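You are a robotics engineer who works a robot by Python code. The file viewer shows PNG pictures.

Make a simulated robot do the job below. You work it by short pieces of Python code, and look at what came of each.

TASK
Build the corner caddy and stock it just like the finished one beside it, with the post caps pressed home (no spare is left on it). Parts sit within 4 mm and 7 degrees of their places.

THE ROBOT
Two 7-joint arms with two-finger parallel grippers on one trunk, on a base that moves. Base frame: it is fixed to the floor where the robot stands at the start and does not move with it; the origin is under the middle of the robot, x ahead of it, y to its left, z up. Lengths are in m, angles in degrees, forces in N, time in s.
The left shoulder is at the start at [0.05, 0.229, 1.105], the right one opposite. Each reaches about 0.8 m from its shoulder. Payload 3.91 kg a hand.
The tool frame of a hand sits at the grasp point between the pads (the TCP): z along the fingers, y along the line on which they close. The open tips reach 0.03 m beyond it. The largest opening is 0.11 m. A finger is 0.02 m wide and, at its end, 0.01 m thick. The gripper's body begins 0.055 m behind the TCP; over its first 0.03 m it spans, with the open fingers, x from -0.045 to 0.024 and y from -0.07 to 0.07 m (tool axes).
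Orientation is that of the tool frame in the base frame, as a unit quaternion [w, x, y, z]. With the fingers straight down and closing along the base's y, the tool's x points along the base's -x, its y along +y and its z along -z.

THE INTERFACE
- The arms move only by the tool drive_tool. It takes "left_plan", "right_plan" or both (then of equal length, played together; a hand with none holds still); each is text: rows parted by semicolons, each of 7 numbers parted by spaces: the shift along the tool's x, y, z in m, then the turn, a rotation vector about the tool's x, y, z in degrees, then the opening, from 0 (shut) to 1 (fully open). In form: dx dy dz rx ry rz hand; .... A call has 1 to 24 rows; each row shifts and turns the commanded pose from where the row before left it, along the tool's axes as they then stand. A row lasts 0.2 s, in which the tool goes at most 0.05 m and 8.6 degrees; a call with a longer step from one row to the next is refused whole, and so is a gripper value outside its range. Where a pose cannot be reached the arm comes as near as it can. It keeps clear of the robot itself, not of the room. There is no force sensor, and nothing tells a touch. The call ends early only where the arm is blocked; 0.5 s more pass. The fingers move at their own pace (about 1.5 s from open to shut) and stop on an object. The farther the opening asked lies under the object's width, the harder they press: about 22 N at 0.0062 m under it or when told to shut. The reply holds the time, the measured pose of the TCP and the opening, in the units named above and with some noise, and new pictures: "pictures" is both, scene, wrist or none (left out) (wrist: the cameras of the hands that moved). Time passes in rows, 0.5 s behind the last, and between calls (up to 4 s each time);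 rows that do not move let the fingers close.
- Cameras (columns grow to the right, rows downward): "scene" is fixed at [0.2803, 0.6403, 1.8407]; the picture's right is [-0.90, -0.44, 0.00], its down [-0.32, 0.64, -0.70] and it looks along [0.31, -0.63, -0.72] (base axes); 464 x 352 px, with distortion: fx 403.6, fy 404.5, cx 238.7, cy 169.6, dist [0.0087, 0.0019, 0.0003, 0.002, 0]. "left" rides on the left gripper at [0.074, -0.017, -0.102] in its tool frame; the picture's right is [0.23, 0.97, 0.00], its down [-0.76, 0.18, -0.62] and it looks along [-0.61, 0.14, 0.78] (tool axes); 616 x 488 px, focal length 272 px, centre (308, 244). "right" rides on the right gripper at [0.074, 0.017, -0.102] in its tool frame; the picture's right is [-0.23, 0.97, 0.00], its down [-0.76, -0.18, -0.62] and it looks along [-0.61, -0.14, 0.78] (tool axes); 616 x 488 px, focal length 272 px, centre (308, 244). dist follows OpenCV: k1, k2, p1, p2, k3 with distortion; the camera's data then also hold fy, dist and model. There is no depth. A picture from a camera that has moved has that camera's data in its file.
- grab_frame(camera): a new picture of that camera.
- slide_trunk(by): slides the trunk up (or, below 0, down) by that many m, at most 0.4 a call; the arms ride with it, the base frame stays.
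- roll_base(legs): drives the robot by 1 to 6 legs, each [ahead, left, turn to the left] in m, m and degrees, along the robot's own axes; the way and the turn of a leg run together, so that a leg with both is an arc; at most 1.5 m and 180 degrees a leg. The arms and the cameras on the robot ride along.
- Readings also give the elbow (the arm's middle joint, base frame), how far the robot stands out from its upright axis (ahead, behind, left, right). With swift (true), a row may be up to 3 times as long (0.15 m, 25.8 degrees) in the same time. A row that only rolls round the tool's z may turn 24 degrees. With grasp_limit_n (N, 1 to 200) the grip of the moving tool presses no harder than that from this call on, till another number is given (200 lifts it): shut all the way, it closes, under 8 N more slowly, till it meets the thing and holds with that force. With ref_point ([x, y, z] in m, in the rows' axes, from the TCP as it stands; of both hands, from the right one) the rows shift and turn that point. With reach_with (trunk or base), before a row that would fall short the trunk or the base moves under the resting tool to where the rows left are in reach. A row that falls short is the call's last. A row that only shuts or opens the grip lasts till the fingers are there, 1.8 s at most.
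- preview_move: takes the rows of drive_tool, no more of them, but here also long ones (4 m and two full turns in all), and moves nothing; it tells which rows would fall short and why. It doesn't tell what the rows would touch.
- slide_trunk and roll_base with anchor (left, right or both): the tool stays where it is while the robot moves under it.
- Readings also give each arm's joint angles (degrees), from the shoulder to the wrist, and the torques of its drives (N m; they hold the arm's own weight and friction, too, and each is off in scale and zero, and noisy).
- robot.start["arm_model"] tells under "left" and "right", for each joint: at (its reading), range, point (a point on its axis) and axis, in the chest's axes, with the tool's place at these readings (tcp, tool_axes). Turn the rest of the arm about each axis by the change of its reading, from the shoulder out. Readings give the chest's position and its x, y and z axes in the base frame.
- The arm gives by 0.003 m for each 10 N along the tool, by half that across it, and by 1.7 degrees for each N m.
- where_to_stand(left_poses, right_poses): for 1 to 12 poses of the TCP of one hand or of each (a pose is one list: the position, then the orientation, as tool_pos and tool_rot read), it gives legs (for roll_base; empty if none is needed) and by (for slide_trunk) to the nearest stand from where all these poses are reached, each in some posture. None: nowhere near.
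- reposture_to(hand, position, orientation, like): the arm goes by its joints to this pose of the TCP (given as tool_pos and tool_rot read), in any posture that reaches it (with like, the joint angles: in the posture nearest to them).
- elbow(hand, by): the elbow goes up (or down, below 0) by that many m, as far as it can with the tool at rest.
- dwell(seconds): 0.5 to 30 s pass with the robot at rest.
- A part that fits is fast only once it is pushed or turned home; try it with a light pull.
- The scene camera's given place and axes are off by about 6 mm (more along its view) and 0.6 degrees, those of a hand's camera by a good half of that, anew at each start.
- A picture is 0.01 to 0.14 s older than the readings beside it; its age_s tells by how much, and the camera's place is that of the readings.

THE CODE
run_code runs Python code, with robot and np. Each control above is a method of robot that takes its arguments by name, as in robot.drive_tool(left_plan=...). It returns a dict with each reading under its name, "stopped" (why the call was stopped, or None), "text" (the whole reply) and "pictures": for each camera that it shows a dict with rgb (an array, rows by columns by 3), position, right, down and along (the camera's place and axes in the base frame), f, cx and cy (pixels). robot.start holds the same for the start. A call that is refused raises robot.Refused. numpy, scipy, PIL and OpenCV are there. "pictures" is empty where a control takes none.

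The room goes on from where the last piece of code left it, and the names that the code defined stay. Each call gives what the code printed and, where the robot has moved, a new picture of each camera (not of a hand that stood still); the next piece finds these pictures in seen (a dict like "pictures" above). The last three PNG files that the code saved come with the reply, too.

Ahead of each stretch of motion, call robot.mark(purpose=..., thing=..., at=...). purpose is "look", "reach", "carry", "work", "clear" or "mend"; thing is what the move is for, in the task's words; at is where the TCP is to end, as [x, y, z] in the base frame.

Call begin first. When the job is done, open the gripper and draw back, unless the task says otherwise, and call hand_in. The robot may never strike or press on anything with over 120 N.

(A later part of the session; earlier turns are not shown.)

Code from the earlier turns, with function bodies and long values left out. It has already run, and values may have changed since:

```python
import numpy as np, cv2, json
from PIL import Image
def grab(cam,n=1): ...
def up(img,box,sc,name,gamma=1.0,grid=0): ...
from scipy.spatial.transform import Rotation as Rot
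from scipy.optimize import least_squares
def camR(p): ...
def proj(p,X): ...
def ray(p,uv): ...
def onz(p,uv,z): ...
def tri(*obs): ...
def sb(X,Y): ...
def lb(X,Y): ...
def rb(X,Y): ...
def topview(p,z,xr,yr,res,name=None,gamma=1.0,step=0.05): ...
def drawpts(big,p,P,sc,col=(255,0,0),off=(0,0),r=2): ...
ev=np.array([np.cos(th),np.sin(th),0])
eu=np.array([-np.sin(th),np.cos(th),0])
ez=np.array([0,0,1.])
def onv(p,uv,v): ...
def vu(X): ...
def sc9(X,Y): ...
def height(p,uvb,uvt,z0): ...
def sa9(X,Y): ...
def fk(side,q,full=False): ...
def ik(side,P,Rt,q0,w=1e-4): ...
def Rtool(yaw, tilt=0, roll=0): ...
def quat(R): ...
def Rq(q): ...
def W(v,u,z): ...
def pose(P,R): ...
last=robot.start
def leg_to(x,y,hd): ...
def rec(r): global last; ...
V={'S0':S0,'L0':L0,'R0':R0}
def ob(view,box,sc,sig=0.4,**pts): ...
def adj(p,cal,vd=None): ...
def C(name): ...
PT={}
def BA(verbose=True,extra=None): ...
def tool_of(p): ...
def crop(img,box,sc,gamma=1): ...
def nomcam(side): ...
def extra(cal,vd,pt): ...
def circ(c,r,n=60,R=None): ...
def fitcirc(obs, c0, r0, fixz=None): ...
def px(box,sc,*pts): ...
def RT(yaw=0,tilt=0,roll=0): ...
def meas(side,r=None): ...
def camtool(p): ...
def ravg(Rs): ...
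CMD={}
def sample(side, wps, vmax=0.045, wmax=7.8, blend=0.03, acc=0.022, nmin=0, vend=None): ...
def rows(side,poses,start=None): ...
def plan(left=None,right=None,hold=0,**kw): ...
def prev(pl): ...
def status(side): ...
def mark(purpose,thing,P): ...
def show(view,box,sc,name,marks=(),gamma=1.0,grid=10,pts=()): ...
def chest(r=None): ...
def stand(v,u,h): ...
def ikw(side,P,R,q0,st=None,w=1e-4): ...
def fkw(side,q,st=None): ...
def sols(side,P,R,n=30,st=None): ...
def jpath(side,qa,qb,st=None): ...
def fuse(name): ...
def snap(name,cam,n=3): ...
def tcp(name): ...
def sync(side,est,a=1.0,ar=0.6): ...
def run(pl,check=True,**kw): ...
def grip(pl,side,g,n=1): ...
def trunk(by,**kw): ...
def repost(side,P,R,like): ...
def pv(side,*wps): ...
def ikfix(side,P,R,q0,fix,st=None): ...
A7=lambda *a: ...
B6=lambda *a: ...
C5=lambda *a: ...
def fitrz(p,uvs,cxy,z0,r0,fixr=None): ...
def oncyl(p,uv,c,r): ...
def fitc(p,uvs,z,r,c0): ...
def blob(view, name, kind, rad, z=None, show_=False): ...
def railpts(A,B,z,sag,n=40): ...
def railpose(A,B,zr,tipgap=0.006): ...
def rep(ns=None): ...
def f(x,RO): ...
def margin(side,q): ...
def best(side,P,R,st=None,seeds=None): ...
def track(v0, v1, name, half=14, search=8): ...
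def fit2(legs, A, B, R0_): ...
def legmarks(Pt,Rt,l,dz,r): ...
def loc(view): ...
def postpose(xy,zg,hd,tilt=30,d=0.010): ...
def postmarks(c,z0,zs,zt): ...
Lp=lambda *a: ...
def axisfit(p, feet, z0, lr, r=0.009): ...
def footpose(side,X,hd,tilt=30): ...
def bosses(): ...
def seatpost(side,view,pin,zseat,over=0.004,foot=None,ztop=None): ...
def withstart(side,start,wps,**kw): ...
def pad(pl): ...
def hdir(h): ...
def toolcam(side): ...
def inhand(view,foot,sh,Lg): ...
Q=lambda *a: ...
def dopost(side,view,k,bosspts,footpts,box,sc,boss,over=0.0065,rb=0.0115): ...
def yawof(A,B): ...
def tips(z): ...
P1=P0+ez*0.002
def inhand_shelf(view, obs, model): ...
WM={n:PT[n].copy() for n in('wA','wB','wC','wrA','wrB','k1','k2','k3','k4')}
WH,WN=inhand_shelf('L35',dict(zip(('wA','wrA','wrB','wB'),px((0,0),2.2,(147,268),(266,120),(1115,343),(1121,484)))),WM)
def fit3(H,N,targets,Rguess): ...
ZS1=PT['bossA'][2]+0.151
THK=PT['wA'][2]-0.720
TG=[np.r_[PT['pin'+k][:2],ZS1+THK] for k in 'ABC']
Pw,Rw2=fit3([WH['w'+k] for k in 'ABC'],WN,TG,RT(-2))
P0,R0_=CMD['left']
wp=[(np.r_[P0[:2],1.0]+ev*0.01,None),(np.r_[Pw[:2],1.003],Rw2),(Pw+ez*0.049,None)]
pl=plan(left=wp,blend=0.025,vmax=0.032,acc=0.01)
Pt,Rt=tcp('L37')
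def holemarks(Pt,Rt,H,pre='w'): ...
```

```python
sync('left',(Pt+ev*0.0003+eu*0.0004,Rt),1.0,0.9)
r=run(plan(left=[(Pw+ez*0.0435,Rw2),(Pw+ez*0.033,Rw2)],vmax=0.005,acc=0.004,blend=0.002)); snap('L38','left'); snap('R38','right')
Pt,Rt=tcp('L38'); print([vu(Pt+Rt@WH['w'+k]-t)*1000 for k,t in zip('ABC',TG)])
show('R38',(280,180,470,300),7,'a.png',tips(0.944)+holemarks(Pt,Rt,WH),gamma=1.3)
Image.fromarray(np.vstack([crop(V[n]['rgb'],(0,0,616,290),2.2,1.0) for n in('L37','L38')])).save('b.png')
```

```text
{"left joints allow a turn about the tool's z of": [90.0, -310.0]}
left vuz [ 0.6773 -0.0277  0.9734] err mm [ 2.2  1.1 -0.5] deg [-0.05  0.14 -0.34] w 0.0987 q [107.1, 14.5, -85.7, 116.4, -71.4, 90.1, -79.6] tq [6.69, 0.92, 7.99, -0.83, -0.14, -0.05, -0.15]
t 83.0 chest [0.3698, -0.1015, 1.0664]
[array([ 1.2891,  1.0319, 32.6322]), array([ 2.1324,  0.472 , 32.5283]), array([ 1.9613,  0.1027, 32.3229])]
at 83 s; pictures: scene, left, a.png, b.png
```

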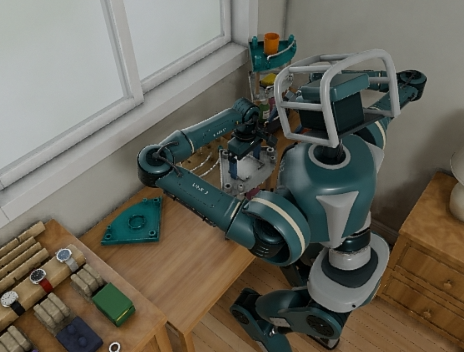

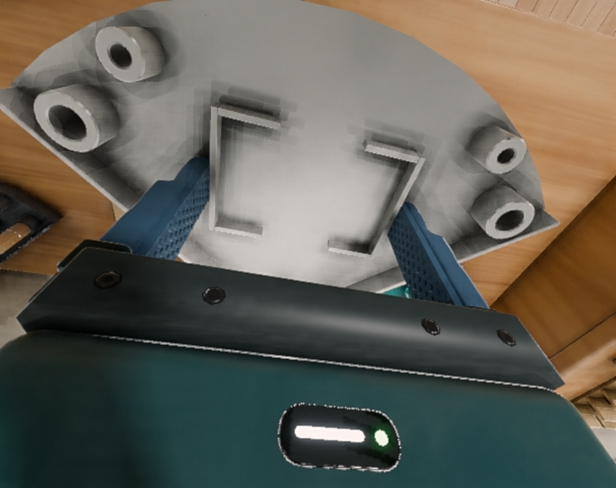

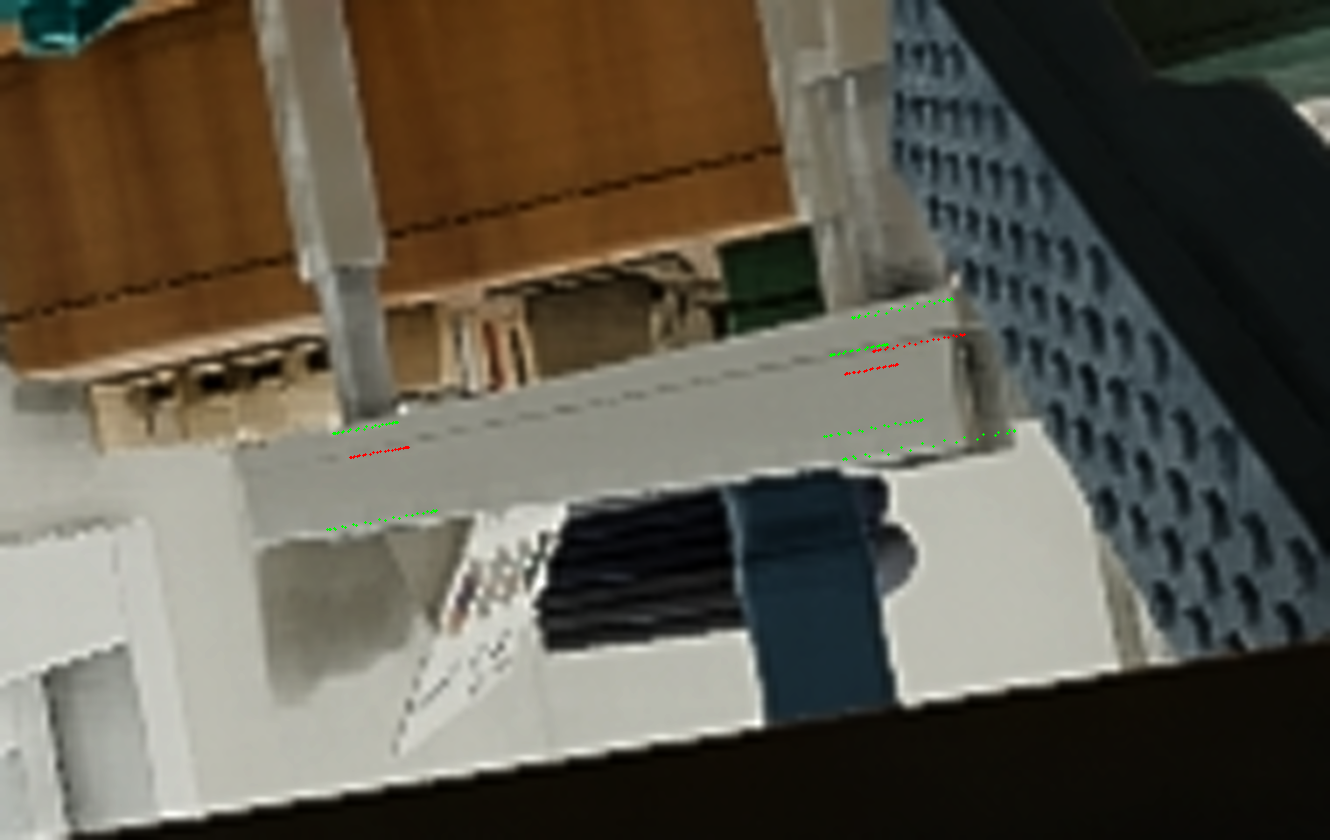

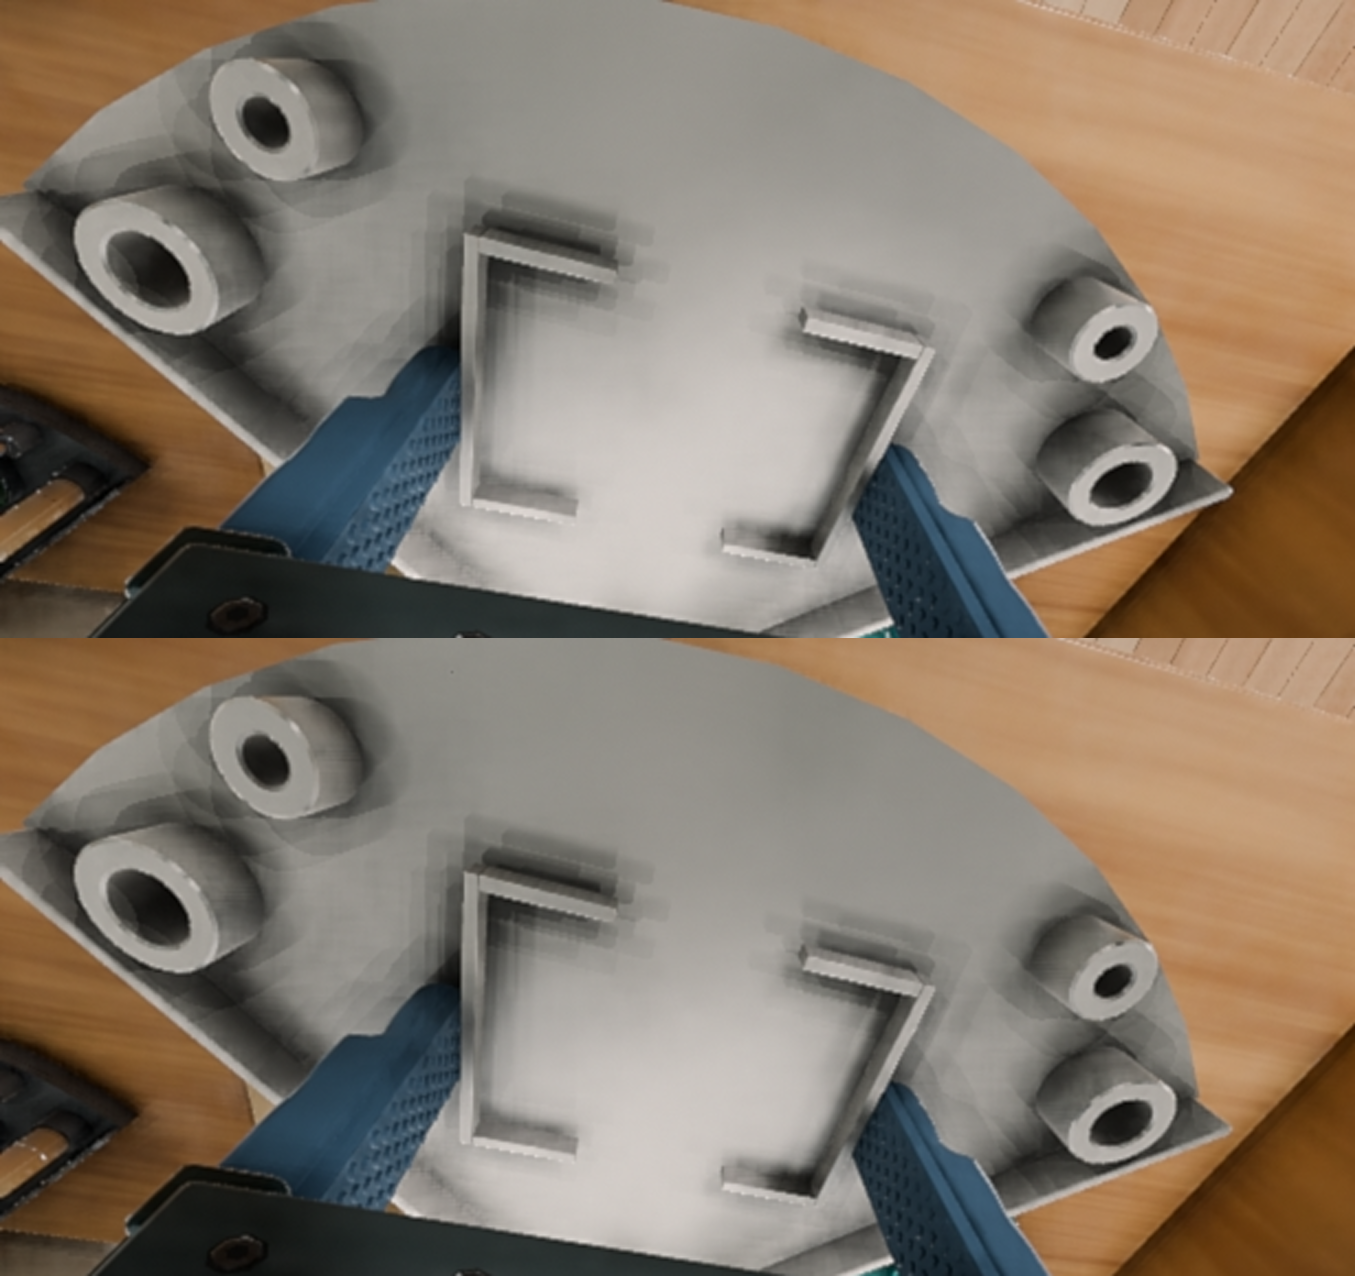

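```python
mark('work','white shelf',Pw)
Pq=Pw-ev*0.0006
r=run(plan(left=[(Pq+ez*0.026,None),(Pq-ez*0.005,None)],vmax=0.007,acc=0.005,blend=0.002)); snap('L39','left'); snap('R39','right')
Pt,Rt=tcp('L39'); print([vu(Pt+Rt@WH['w'+k]-t)*1000 for k,t in zip('ABC',TG)])
show('R39',(280,150,470,290),7,'a.png',tips(0.944)+holemarks(Pt,Rt,WH),gamma=1.3)
up(V['L39']['rgb'],(0,0,616,290),2.2,'b.png')
```

```text
{"left joints allow a turn about the tool's z of": [90.0, -310.0]}
left vuz [ 0.6748 -0.028   0.9412] err mm [0.2 0.7 5.3] deg [-0.05  0.14 -0.23] w 0.0987 q [105.0, 14.2, -89.7, 118.1, -75.1, 86.7, -78.7] tq [3.59, -1.5, 2.03, 0.23, -0.34, -0.34, -0.08]
t 84.6 chest [0.3688, -0.1005, 1.0646]
[array([-0.6075,  0.6487,  0.3   ]), array([0.0135, 0.0973, 0.0165]), array([-0.042 , -0.168 , -0.0203])]
at 85 s; pictures: scene, left, a.png, b.png
```

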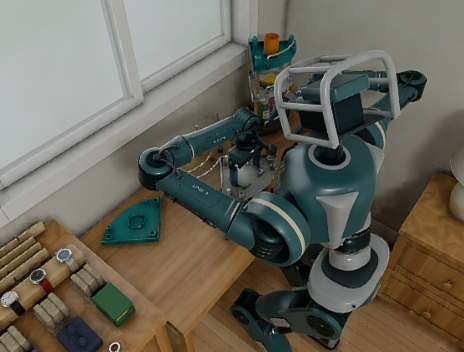

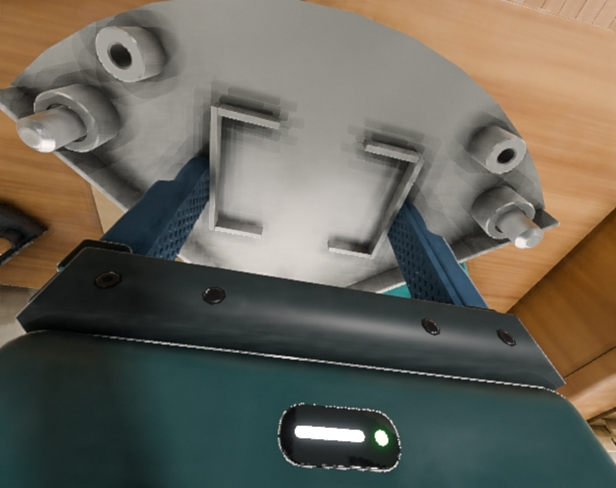

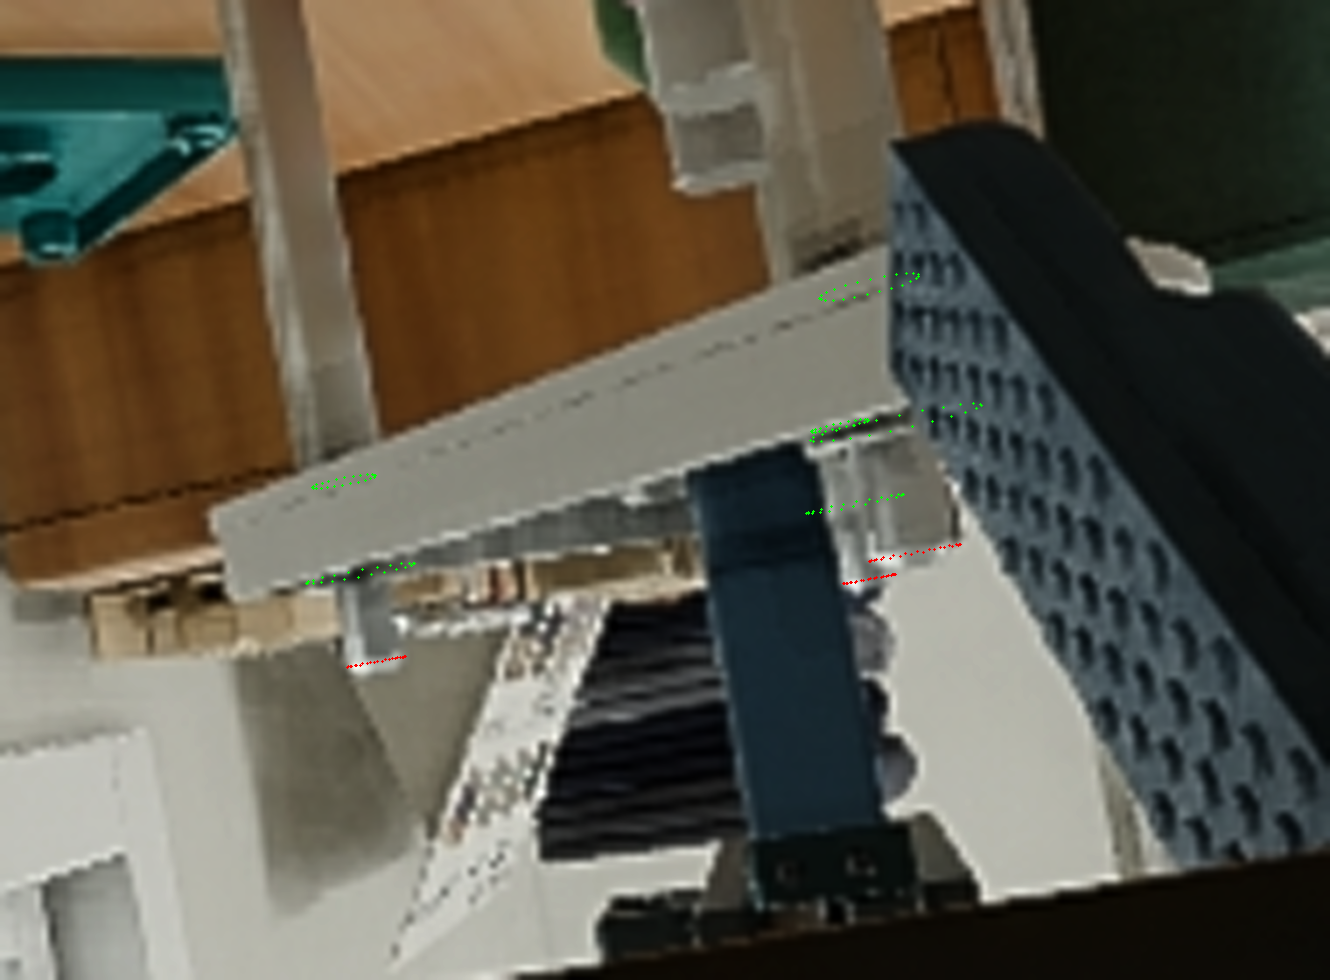

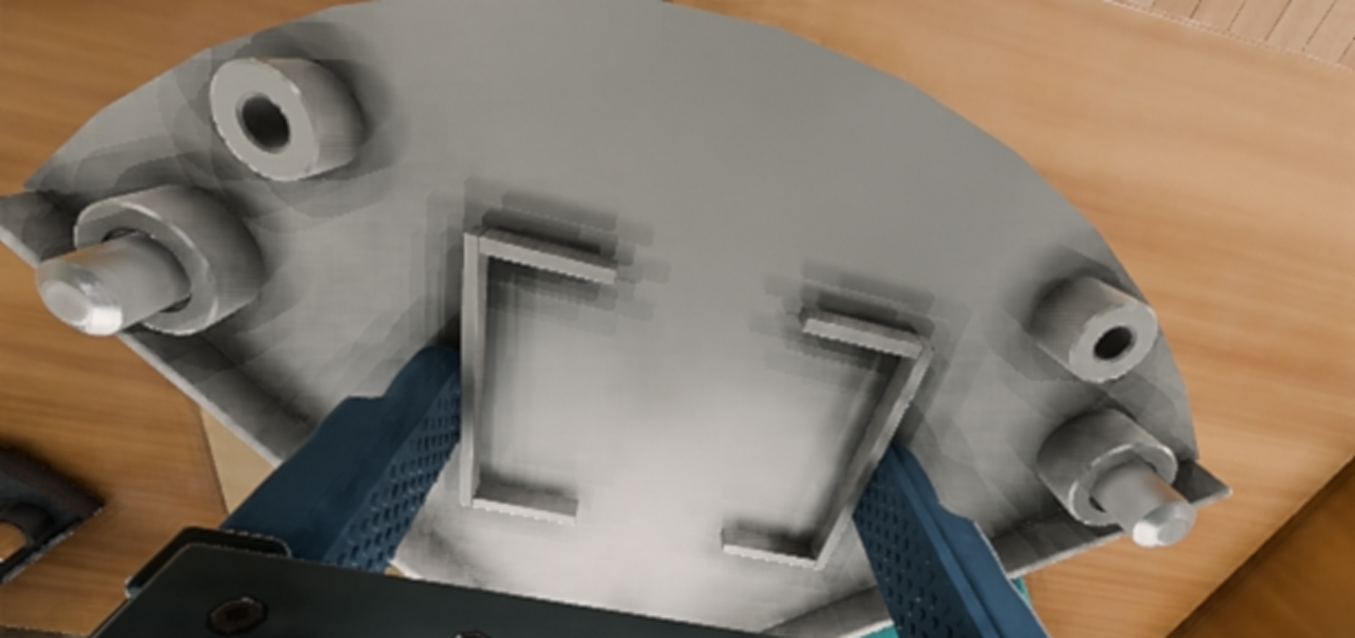

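```python
up(V['R10']['rgb'],(0,215,110,300),10,'a.png',0.55,10)
up(V['R7']['rgb'],(85,235,185,310),10,'b.png',0.55,10)
up(V['S0']['rgb'],(250,62,325,112),14,'c.png',0.55,10)
```

```text
at 85 s; pictures: a.png, b.png, c.png
```

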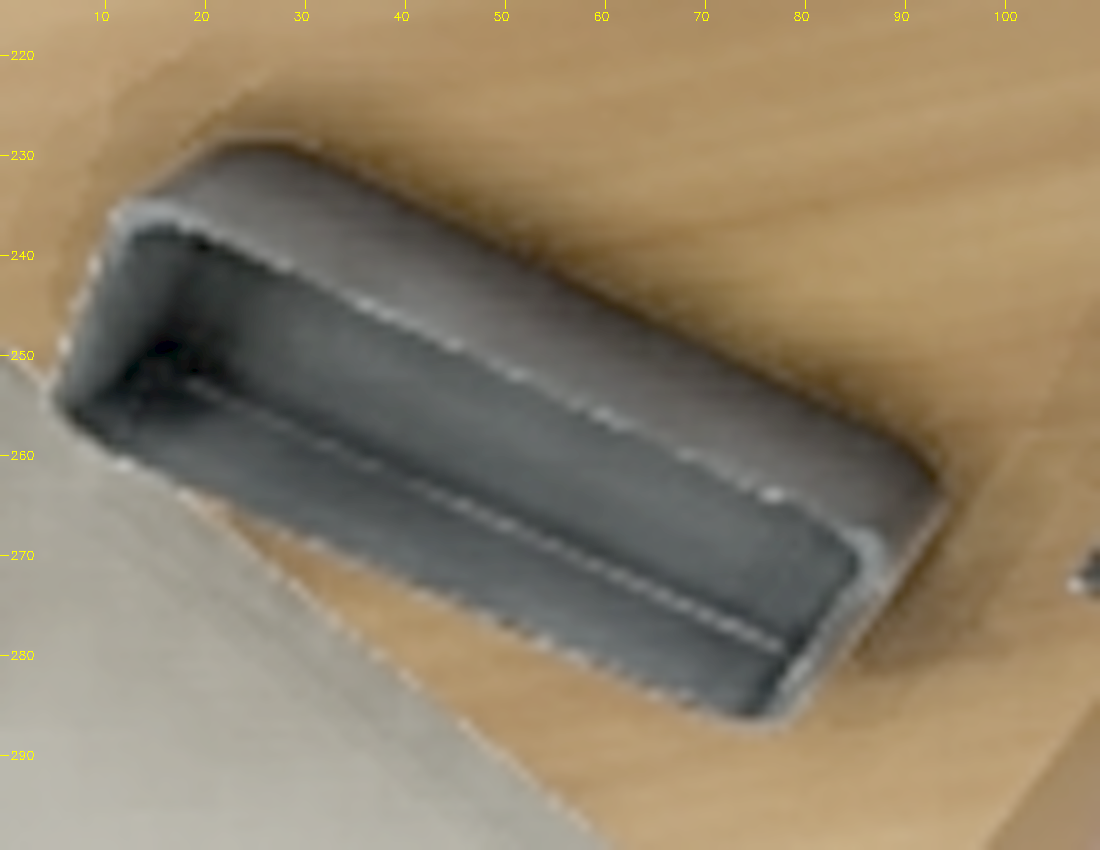

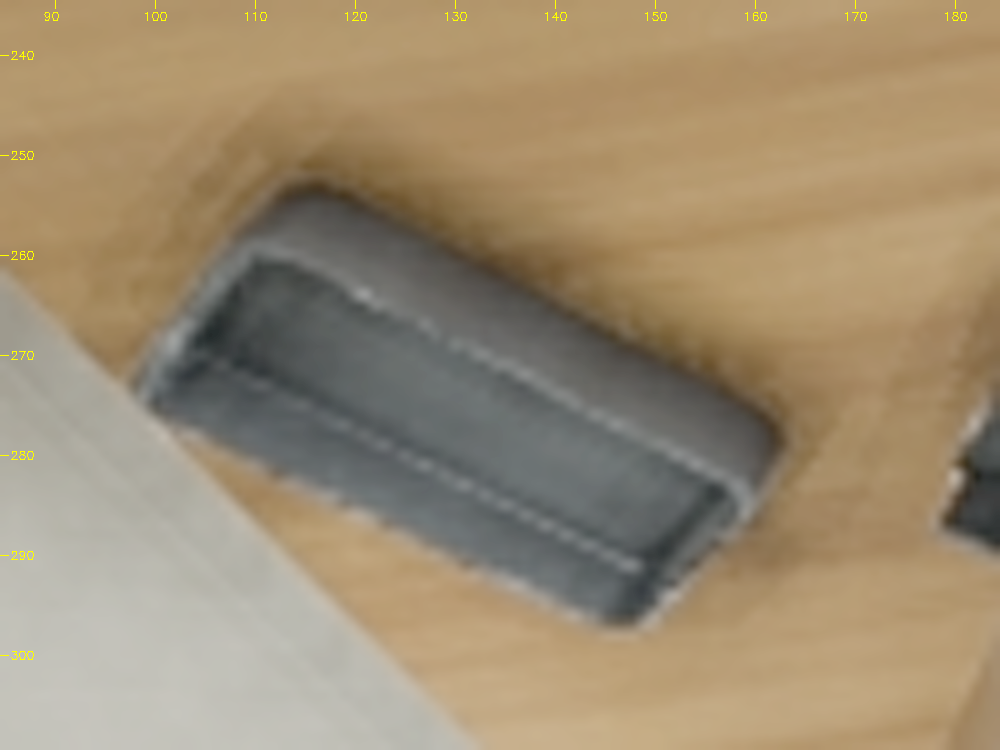

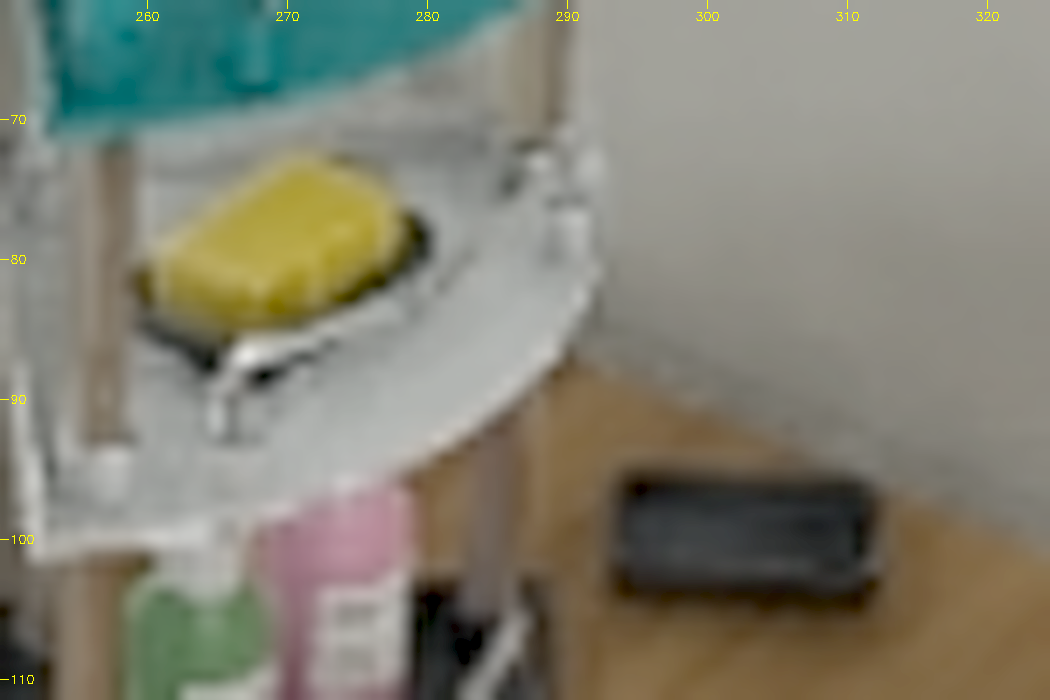

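```python
def rrect(c,yaw,L,Wd,z,rc=0.007,n=400):
    # yaw: heading of the long side in the table frame
    t=np.linspace(0,np.pi/2,n//8); P=[]
    cs=[(1,1),(-1,1),(-1,-1),(1,-1)]
    for i,(sx,sy) in enumerate(cs):
        a=np.c_[sx*(L/2-rc)+rc*np.cos(t+i*np.pi/2),sy*(Wd/2-rc)+rc*np.sin(t+i*np.pi/2)]; P.append(a)
        sx2,sy2=cs[(i+1)%4]; b=np.array([sx2*(L/2-rc)+rc*np.cos((i+1)*np.pi/2),sy2*(Wd/2-rc)+rc*np.sin((i+1)*np.pi/2)])
        P.append(a[-1]+np.outer(np.linspace(0,1,n//4),b-a[-1]))
    P=np.vstack(P); return np.r_[c[:2],z]+np.outer(P[:,0],hdir(yaw))+np.outer(P[:,1],hdir(yaw+90))
def sdrr(X,c,yaw,L,Wd,rc):
    d=np.r_[X[:2]-c[:2],0]; q=np.abs([d@hdir(yaw),d@hdir(yaw+90)])-np.array([L/2-rc,Wd/2-rc]); return np.linalg.norm(np.maximum(q,0))+min(q.max(),0)-rc
ZT=0.720
DO=[('R10',px((0,215),10,(300,268),(500,365),(700,462),(95,262),(62,352),(150,480),(350,560),(600,668),(810,685),(860,605)),px((0,215),10,(350,175),(550,265),(750,365),(880,428))),
    ('R7',px((85,235),10,(360,290),(500,362),(650,440),(200,305),(160,355),(250,462),(400,532),(550,603),(690,580),(730,535)),px((85,235),10,(400,222),(550,302),(700,383)))]
def f(x):
    return np.array([sdrr(onz(C(v),uv,ZT+x[5]),x[:2],x[2]*1000,x[3],x[4],0.007) for v,top,bot in DO for uv in top]+[sdrr(onz(C(v),uv,ZT),x[:2],x[2]*1000,x[3],x[4],0.007) for v,top,bot in DO for uv in bot])*1000
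o=least_squares(f,[0.69,-0.88,0.037,0.09,0.058,0.015],x_scale=.001); DISH=o.x; print(vu(np.r_[o.x[:2],0]),o.x[2:]*1000,np.std(o.fun))
print('wall',[vu(onz(C('R10'),uv,ZT)) for uv in px((0,215),10,(300,590),(600,845))],[vu(onz(C('R7'),uv,ZT)) for uv in px((85,235),10,(0,275),(470,745))])
Image.fromarray(np.hstack([crop(V['R7']['rgb'],(240,0,350,70),5),crop(V['R5']['rgb'],(130,0,240,70),5)])).save('a.png')
up(V['R10']['rgb'],(45,15,195,135),7,'b.png',0.8,10)
up(V['L24']['rgb'],(110,55,230,235),5,'c.png',0.8,10)
```

```text
[ 0.8649 -0.7147  0.    ] [32.3446 88.227  53.534  16.0005] 0.660452005504628
wall [array([ 0.8846, -0.7789,  0.72  ]), array([ 0.9429, -0.781 ,  0.72  ])] [array([ 0.8227, -0.7802,  0.72  ]), array([ 0.9524, -0.781 ,  0.72  ])]
at 85 s; pictures: a.png, b.png, c.png
```

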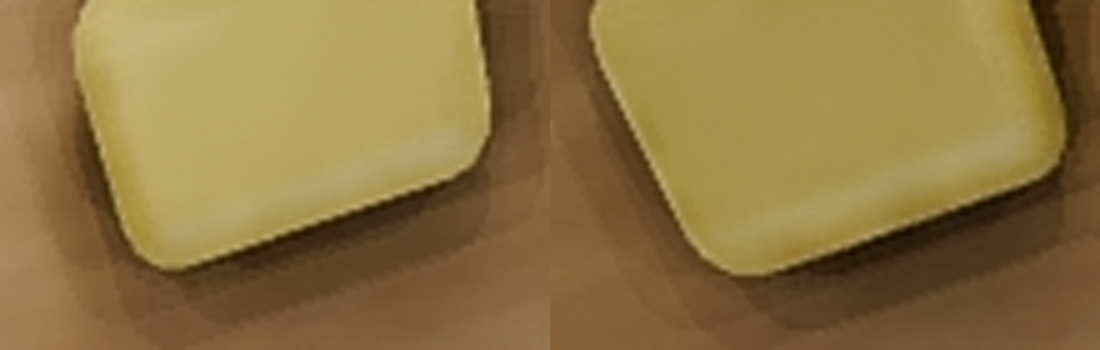

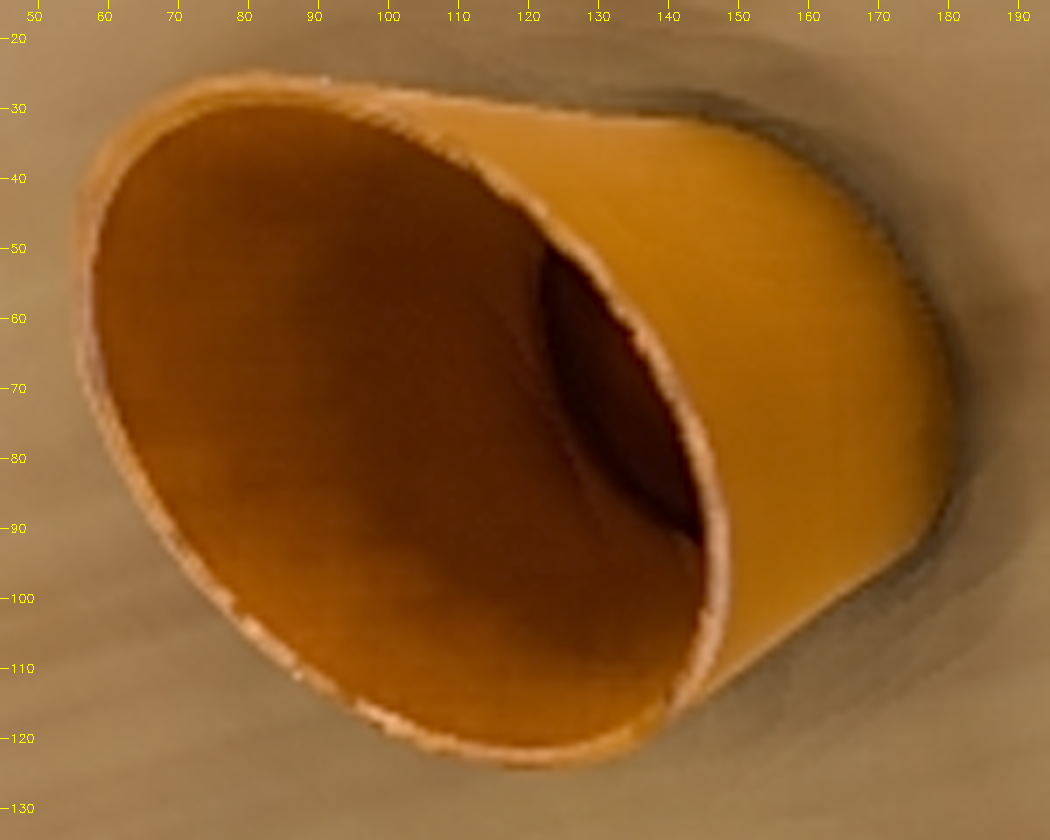

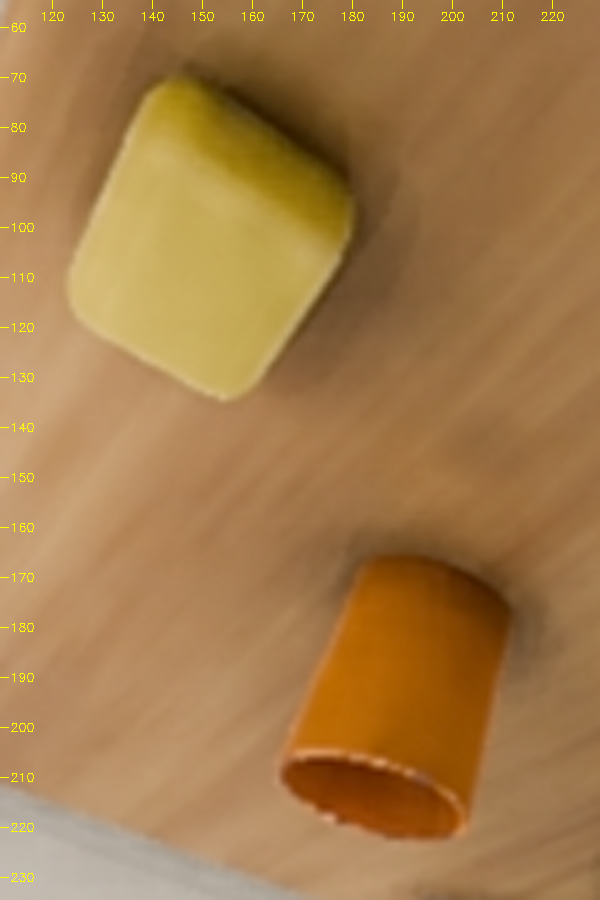

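```python
p=toolcam('right')
for uv in[(107,328),(510,267),(67,395),(565,340),(77,401),(557,349),(15,487),(615,440)]:
    d=ray(p,uv); print(uv,[(p['position']+d*(x-p['position'][0])/d[0]).round(3) for x in(0.024,0.035)])
# cup and soap
def fitcup(x):
    r=[np.linalg.norm(onz(C(v),uv,x[2])[:2]-x[:2])-x[3] for v,uvs in CO for uv in uvs]+[np.linalg.norm(onz(C(v),uv,ZT)[:2]-x[:2])-x[4] for v,uvs in CB for uv in uvs]
    return np.array(r)*1000
CO=[('R10',px((45,15),7,(78,300),(110,135),(250,72),(480,165),(660,350),(728,560),(660,730),(520,768),(330,700),(150,520))),('L24',px((110,55),5,(279,772),(330,749),(410,768),(468,815),(420,839),(330,818))),('R2',px((0,130),5,(230,280),(330,198),(500,245),(612,400),(520,498),(350,450)))]
CB=[('R10',px((45,15),7,(740,127),(850,200),(930,320),(953,420),(935,510))),('L24',px((110,55),5,(370,561),(420,556),(480,578),(508,605))),('R2',px((0,130),5,(600,66),(700,100),(770,190)))]
o=least_squares(fitcup,[0.583,-0.6,0.795,0.028,0.026],x_scale=.001); CUP=o.x; print('cup',vu(np.r_[o.x[:2],0]),o.x[2:],np.std(o.fun))
def soapmask(v):
    h=cv2.cvtColor(V[v]['rgb'],cv2.COLOR_RGB2HSV); return ((h[...,0]>=21)&(h[...,0]<=34)&(h[...,1]>70)&(h[...,2]>85)).astype(np.uint8)
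def soaphull(c,yaw,L,Wd,h,z0,p,rc=0.007):
    P=np.vstack([rrect(c,yaw,L-2*rc*(1-np.cos(a)),Wd-2*rc*(1-np.cos(a)),z,max(0.001,0.009-rc*(1-np.cos(a))),40) for a in np.radians([0,22,45,67,90]) for z in(z0+h-rc+rc*np.sin(a),z0+rc-rc*np.sin(a))])
    return cv2.convexHull(proj(p,P).astype(np.float32))
SO={}
for v,seed in(('R0',(268,220)),('R1',(332,140)),('L24',(150,102)),('R12',(36,200))):
    n,lab=cv2.connectedComponents(soapmask(v)); m=(lab==lab[seed[1],seed[0]]).astype(np.uint8); cs,_=cv2.findContours(m,cv2.RETR_EXTERNAL,cv2.CHAIN_APPROX_NONE); c=max(cs,key=len)[:,0].astype(float)+.5
    SO[v]=c[(c[:,0]>2)&(c[:,1]>2)][::4]; print(v,m.sum())
def f(x): 
    r=[]
    for v,c in SO.items():
        hl=soaphull(x[:2],x[2]*1000,x[3],x[4],x[5],ZT,C(v)); r+=[cv2.pointPolygonTest(hl,(float(a),float(b)),True)-0.5 for a,b in c]
    return np.array(r)
o=least_squares(f,[0.525,-0.48,0.09,0.075,0.046,0.024],x_scale=.001,diff_step=0.002,loss='soft_l1'); SOAP=o.x; print('soap',vu(np.r_[o.x[:2],0]),o.x[2:]*1000,np.std(o.fun))
```

```text
(107, 328) [array([ 0.024, -0.054, -0.055]), array([ 0.035, -0.039, -0.065])]
(510, 267) [array([ 0.024,  0.054, -0.056]), array([ 0.035,  0.046, -0.065])]
(67, 395) [array([ 0.024, -0.053, -0.074]), array([ 0.035, -0.038, -0.079])]
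(565, 340) [array([ 0.024,  0.053, -0.075]), array([ 0.035,  0.045, -0.08 ])]
(77, 401) [array([ 0.024, -0.049, -0.075]), array([ 0.035, -0.035, -0.081])]
(557, 349) [array([ 0.024,  0.05 , -0.076]), array([ 0.035,  0.043, -0.081])]
(15, 487) [array([ 0.024, -0.051, -0.09 ]), array([ 0.035, -0.037, -0.092])]
(615, 440) [array([ 0.024,  0.049, -0.089]), array([ 0.035,  0.042, -0.092])]
cup [ 0.6984 -0.4582  0.    ] [0.7929 0.0289 0.0259] 0.6489603928786913
R0 1204
R1 2012
L24 2158
R12 2848
soap [ 0.5945 -0.3505  0.    ] [92.496  70.7834 41.2812 24.9523] 0.8351724434417886
at 85 s; pictures: none, as the robot has not moved
```

```python
# places on the seated white shelf
Pt,Rt=tcp('L39')
for n in WH: PT['m'+n]=Pt+Rt@WH[n]
print({n:vu(PT['m'+n]) for n in WH})
P0,R0_=CMD['left']; P1=P0+ez*0.005
sync('right',V['R39']['tool'],0.7,0.7)
a=[(P1,R0_,0.75),(P1,R0_,1.0)]+withstart('left',(P1,R0_),[(P1+ez*0.06,None,1.0),(W(0.80,0.24,1.0),RT(0),0.6)],vmax=0.042,blend=0.025,acc=0.015)
dyaw=DISH[2]*1000
b=sample('right',[(W(0.70,-0.45,0.93),RT(55,22),0.5),(W(0.735,-0.615,0.86),RT(dyaw),0.22)],blend=0.04,acc=0.018)
pl=pad({'left':a,'right':b}); prev(pl)
```

```text
{'wA': array([ 0.6521, -0.1304,  0.9258]), 'wB': array([0.66  , 0.0752, 0.9256]), 'wC': array([ 0.7563, -0.0316,  0.9255]), 'wrA': array([ 0.6243, -0.1037,  0.927 ]), 'wrB': array([0.6304, 0.0512, 0.9268]), 'k1': array([ 0.6384, -0.0757,  0.9165]), 'k2': array([ 0.7025, -0.0782,  0.9164]), 'k3': array([0.6427, 0.0222, 0.9163]), 'k4': array([0.7056, 0.0201, 0.9162])}
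14 rows: every row is in reach
at 85 s; pictures: scene
```

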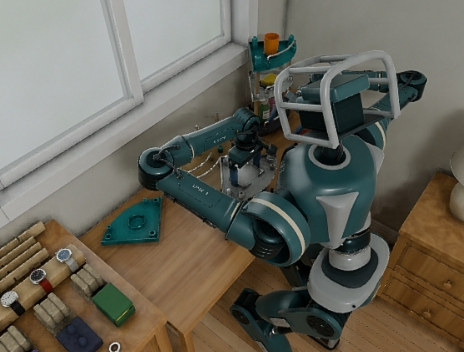

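```python
Dc=np.r_[DISH[:2],0]; Dg=Dc+hdir(dyaw+90)*(DISH[4]/2-0.001)+ez*(ZT+0.0045+0.03)
mark('reach','soap dish',Dg)
r=run(pl); print(last['right_elbow'])
snap('L40','left')
B=W(0.382,-0.067,0); lg=leg_to(B[0],B[1],-12.5); print(lg)
r=rec(robot.roll_base(legs=[lg])); print(r['stopped'],r['robot x, y, heading'],vu(np.array(r['chest position'])))
snap('R41','right'); snap('L41','left')
CMD['left']=V['L41']['tool'];CMD['right']=V['R41']['tool']; status('right'); status('left')
show('R41',(100,60,400,320),4,'a.png',[rrect(Dc,dyaw,DISH[3],DISH[4],ZT+DISH[5],n=80)],gamma=0.6)
```

```text
{"left joints allow a turn about the tool's z of": [40.0, -300.0], "right joints allow a turn about the tool's z of": [210.0, -130.0]}
left vuz [0.8006 0.2407 0.9971] err mm [ 0.6  0.7 -2.9] deg [-0.34 -0.04  0.1 ] w 0.0654 q [104.8, 57.3, -85.6, 108.2, -76.7, 103.1, -127.1] tq [6.74, -2.49, 7.95, 0.35, -0.11, -0.04, -0.03]
right vuz [ 0.7364 -0.6143  0.8614] err mm [1.4 0.7 1.4] deg [ 0.04 -0.11 -0.15] w 0.0238 q [57.2, 92.6, -61.5, 85.1, 91.7, -85.7, -39.3] tq [6.15, 8.31, 7.04, 0.26, 0.07, 0.04, 0.03]
t 87.9 chest [0.3693, -0.1005, 1.0668]
[0.3082, -0.6409, 1.0735]
[-0.0023606986794876186, -0.046721047894068, 0.09999999999999964]
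None [0.3587, -0.1502, -12.6] [ 0.3793 -0.0662  1.067 ]
right vuz [ 0.7362 -0.662   0.8608] err mm [ 0.2 -0.1 -0.3] deg [ 0.07  0.02 -0.02] w 0.0238 q [57.2, 92.6, -61.5, 85.1, 91.7, -85.7, -39.3] tq [5.59, 7.75, 6.99, 0.23, 0.05, 0.07, 0.06]
left vuz [0.7983 0.1934 0.9985] err mm [-0.   0.1  0. ] deg [-0.    0.05  0.04] w 0.0654 q [104.8, 57.2, -85.6, 108.1, -76.8, 103.1, -127.2] tq [6.44, -1.81, 7.94, -0.03, -0.05, -0.07, -0.08]
at 89 s; pictures: scene, right, left, a.png
```

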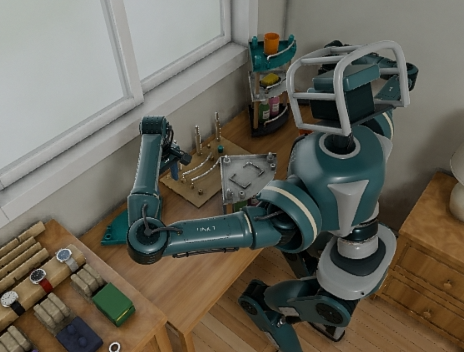

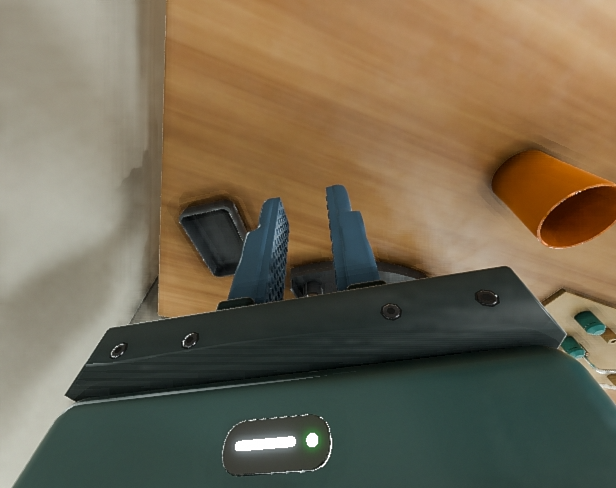

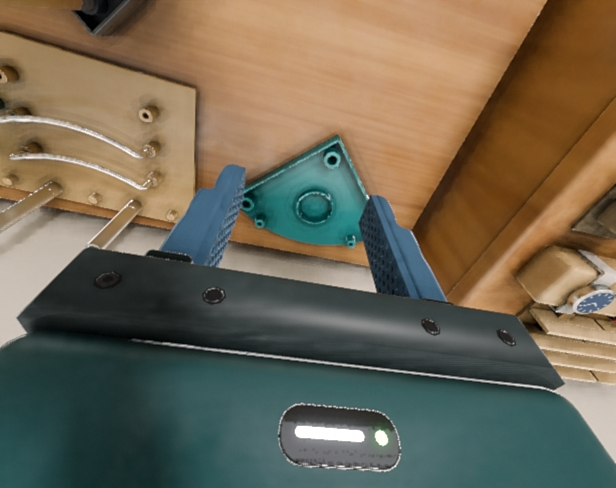

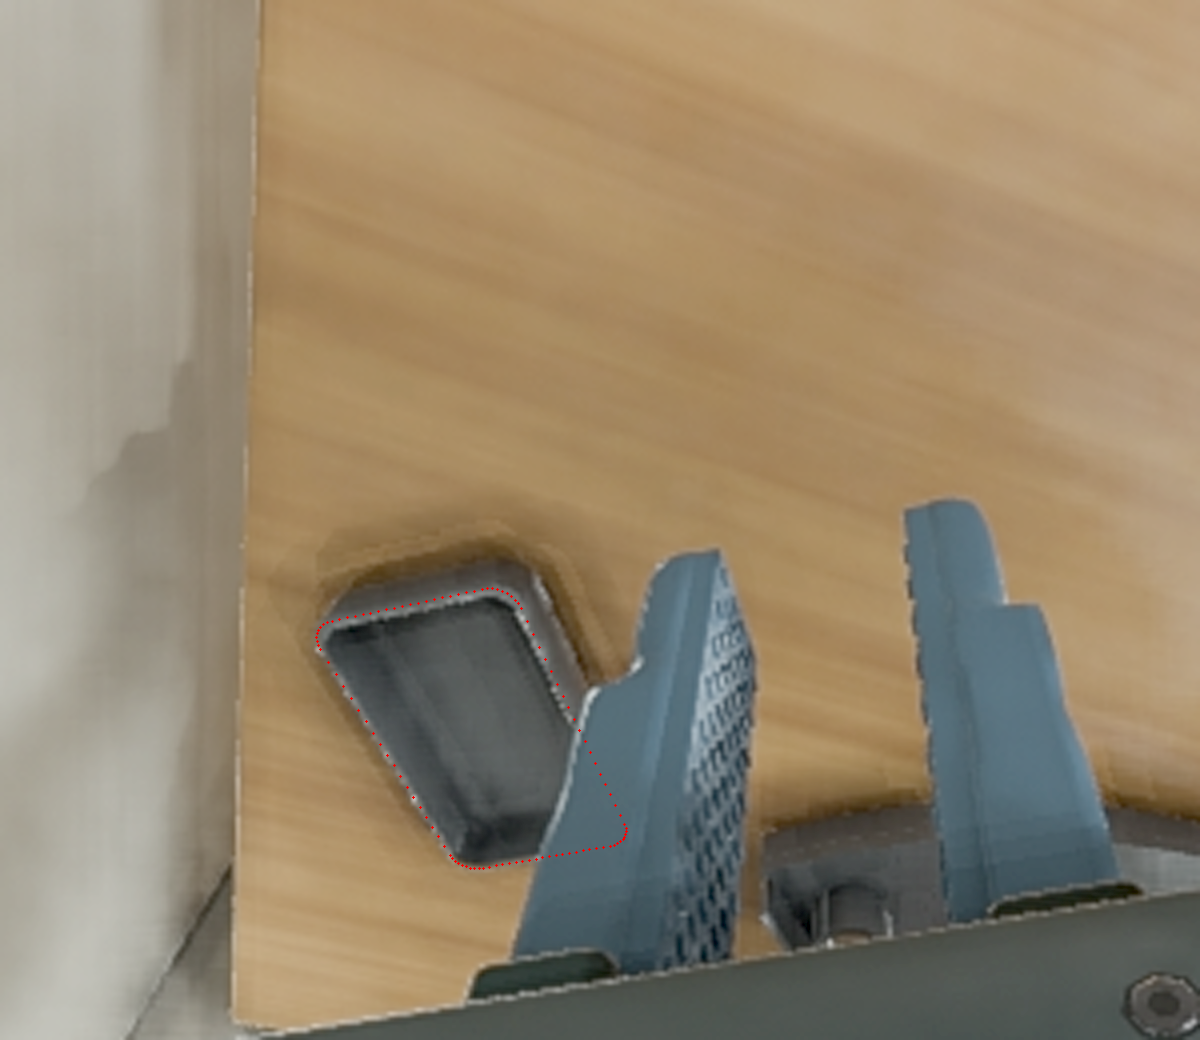

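```python
Dg=Dc+hdir(dyaw+90)*(DISH[4]/2-0.001)+ez*0.756
pl=plan(right=[(Dg+ez*0.035,RT(dyaw),0.2),(Dg,None,0.18)],blend=0.02,vmax=0.032,acc=0.012)
r=run(pl); snap('R42','right'); print(last['right_elbow'])
show('R42',(120,60,400,300),4,'a.png',[rrect(Dc,dyaw,DISH[3],DISH[4],ZT+DISH[5],n=80)],gamma=0.6)
```

```text
{"right joints allow a turn about the tool's z of": [230.0, -110.0]}
right vuz [ 0.8495 -0.6949  0.7564] err mm [-1.6 -2.   0.4] deg [ 0.19 -0.17 -0.03] w 0.021 q [61.4, 59.6, -59.7, 37.7, 77.5, -81.9, -56.9] tq [11.13, 6.4, 4.36, 1.3, 0.0, 0.13, 0.01]
t 91.2 chest [0.356, -0.1468, 1.067]
[0.4518, -0.669, 0.993]
at 91 s; pictures: scene, right, a.png
```

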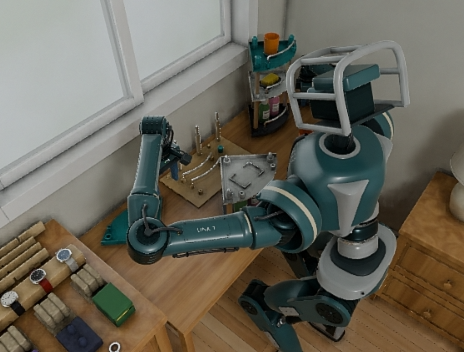

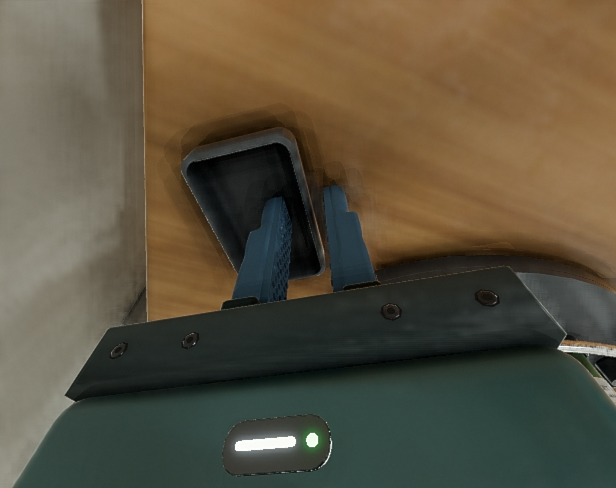

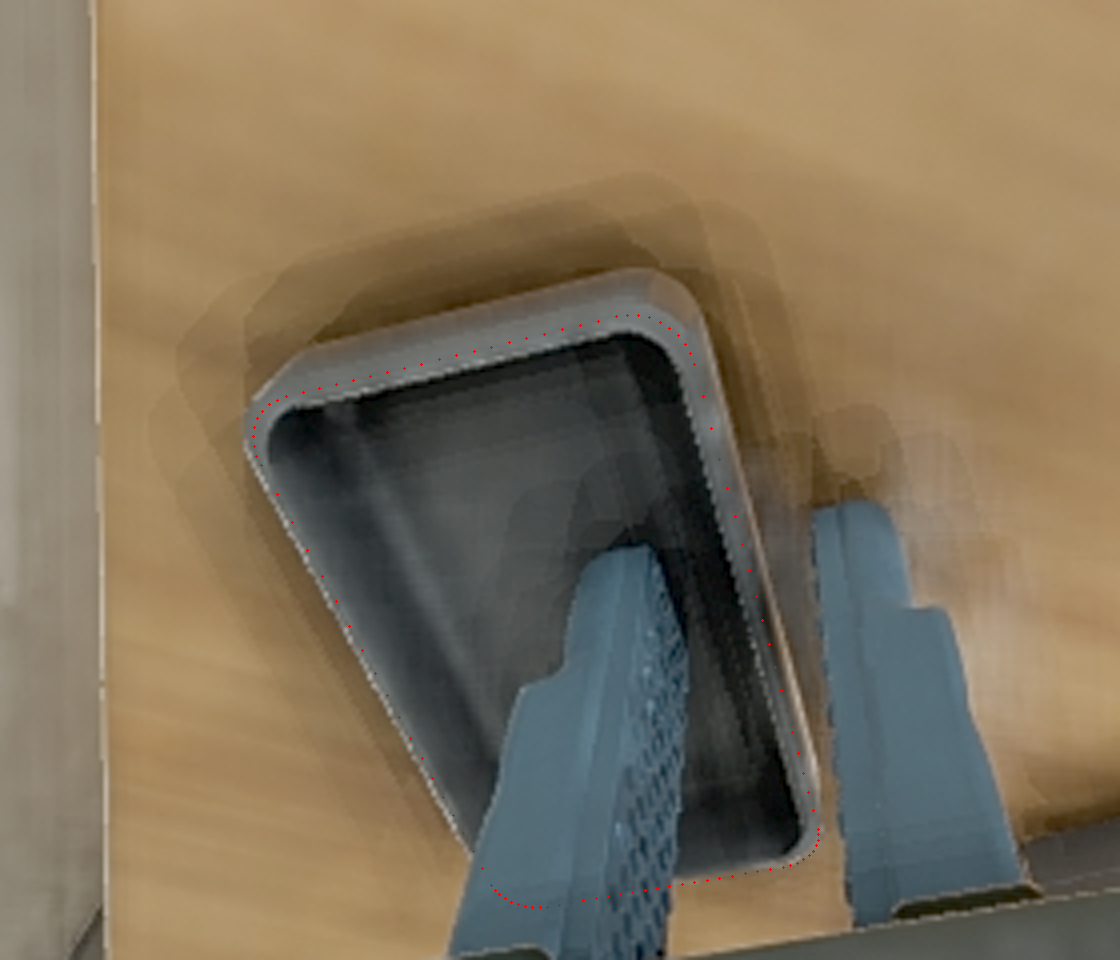

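```python
P0,R0_=CMD['right']
r=run({'right':[(P0,R0_,0.18),(P0,R0_,0.0)]}); snap('R43','right')
KC=np.mean([PT['mk'+k] for k in '1234'],0); kyaw=90+yawof((PT['mk1']+PT['mk2'])/2,(PT['mk3']+PT['mk4'])/2); print(vu(KC),kyaw)
Dp=KC+hdir(kyaw+90)*(DISH[4]/2-0.001); Dp[2]=0
wp=[(P0+ez*0.03,None),(W(0.745,-0.62,0.865),RT(38)),(W(0.68,-0.35,1.005),RT(66)),(Dp+ez*1.005,RT(kyaw)),(Dp+ez*0.962,None)]
pl=plan(right=wp,blend=0.03,vmax=0.044,acc=0.014)
prev(pl)
up(V['R43']['rgb'],(120,60,400,300),4,'a.png',0.6)
```

```text
{"right joints allow a turn about the tool's z of": [230.0, -110.0]}
right vuz [ 0.8495 -0.6949  0.7565] err mm [-1.6 -2.   0.5] deg [ 0.09 -0.21 -0.03] w 0.0022 q [61.4, 59.6, -59.7, 37.7, 77.5, -81.9, -56.9] tq [11.25, 6.23, 4.34, 1.5, 0.08, 0.05, 0.05]
t 92.0 chest [0.356, -0.1468, 1.067]
[ 0.6723 -0.0279  0.9164] 87.83748990243186
23 rows: every row is in reach
at 92 s; pictures: scene, right, a.png
```

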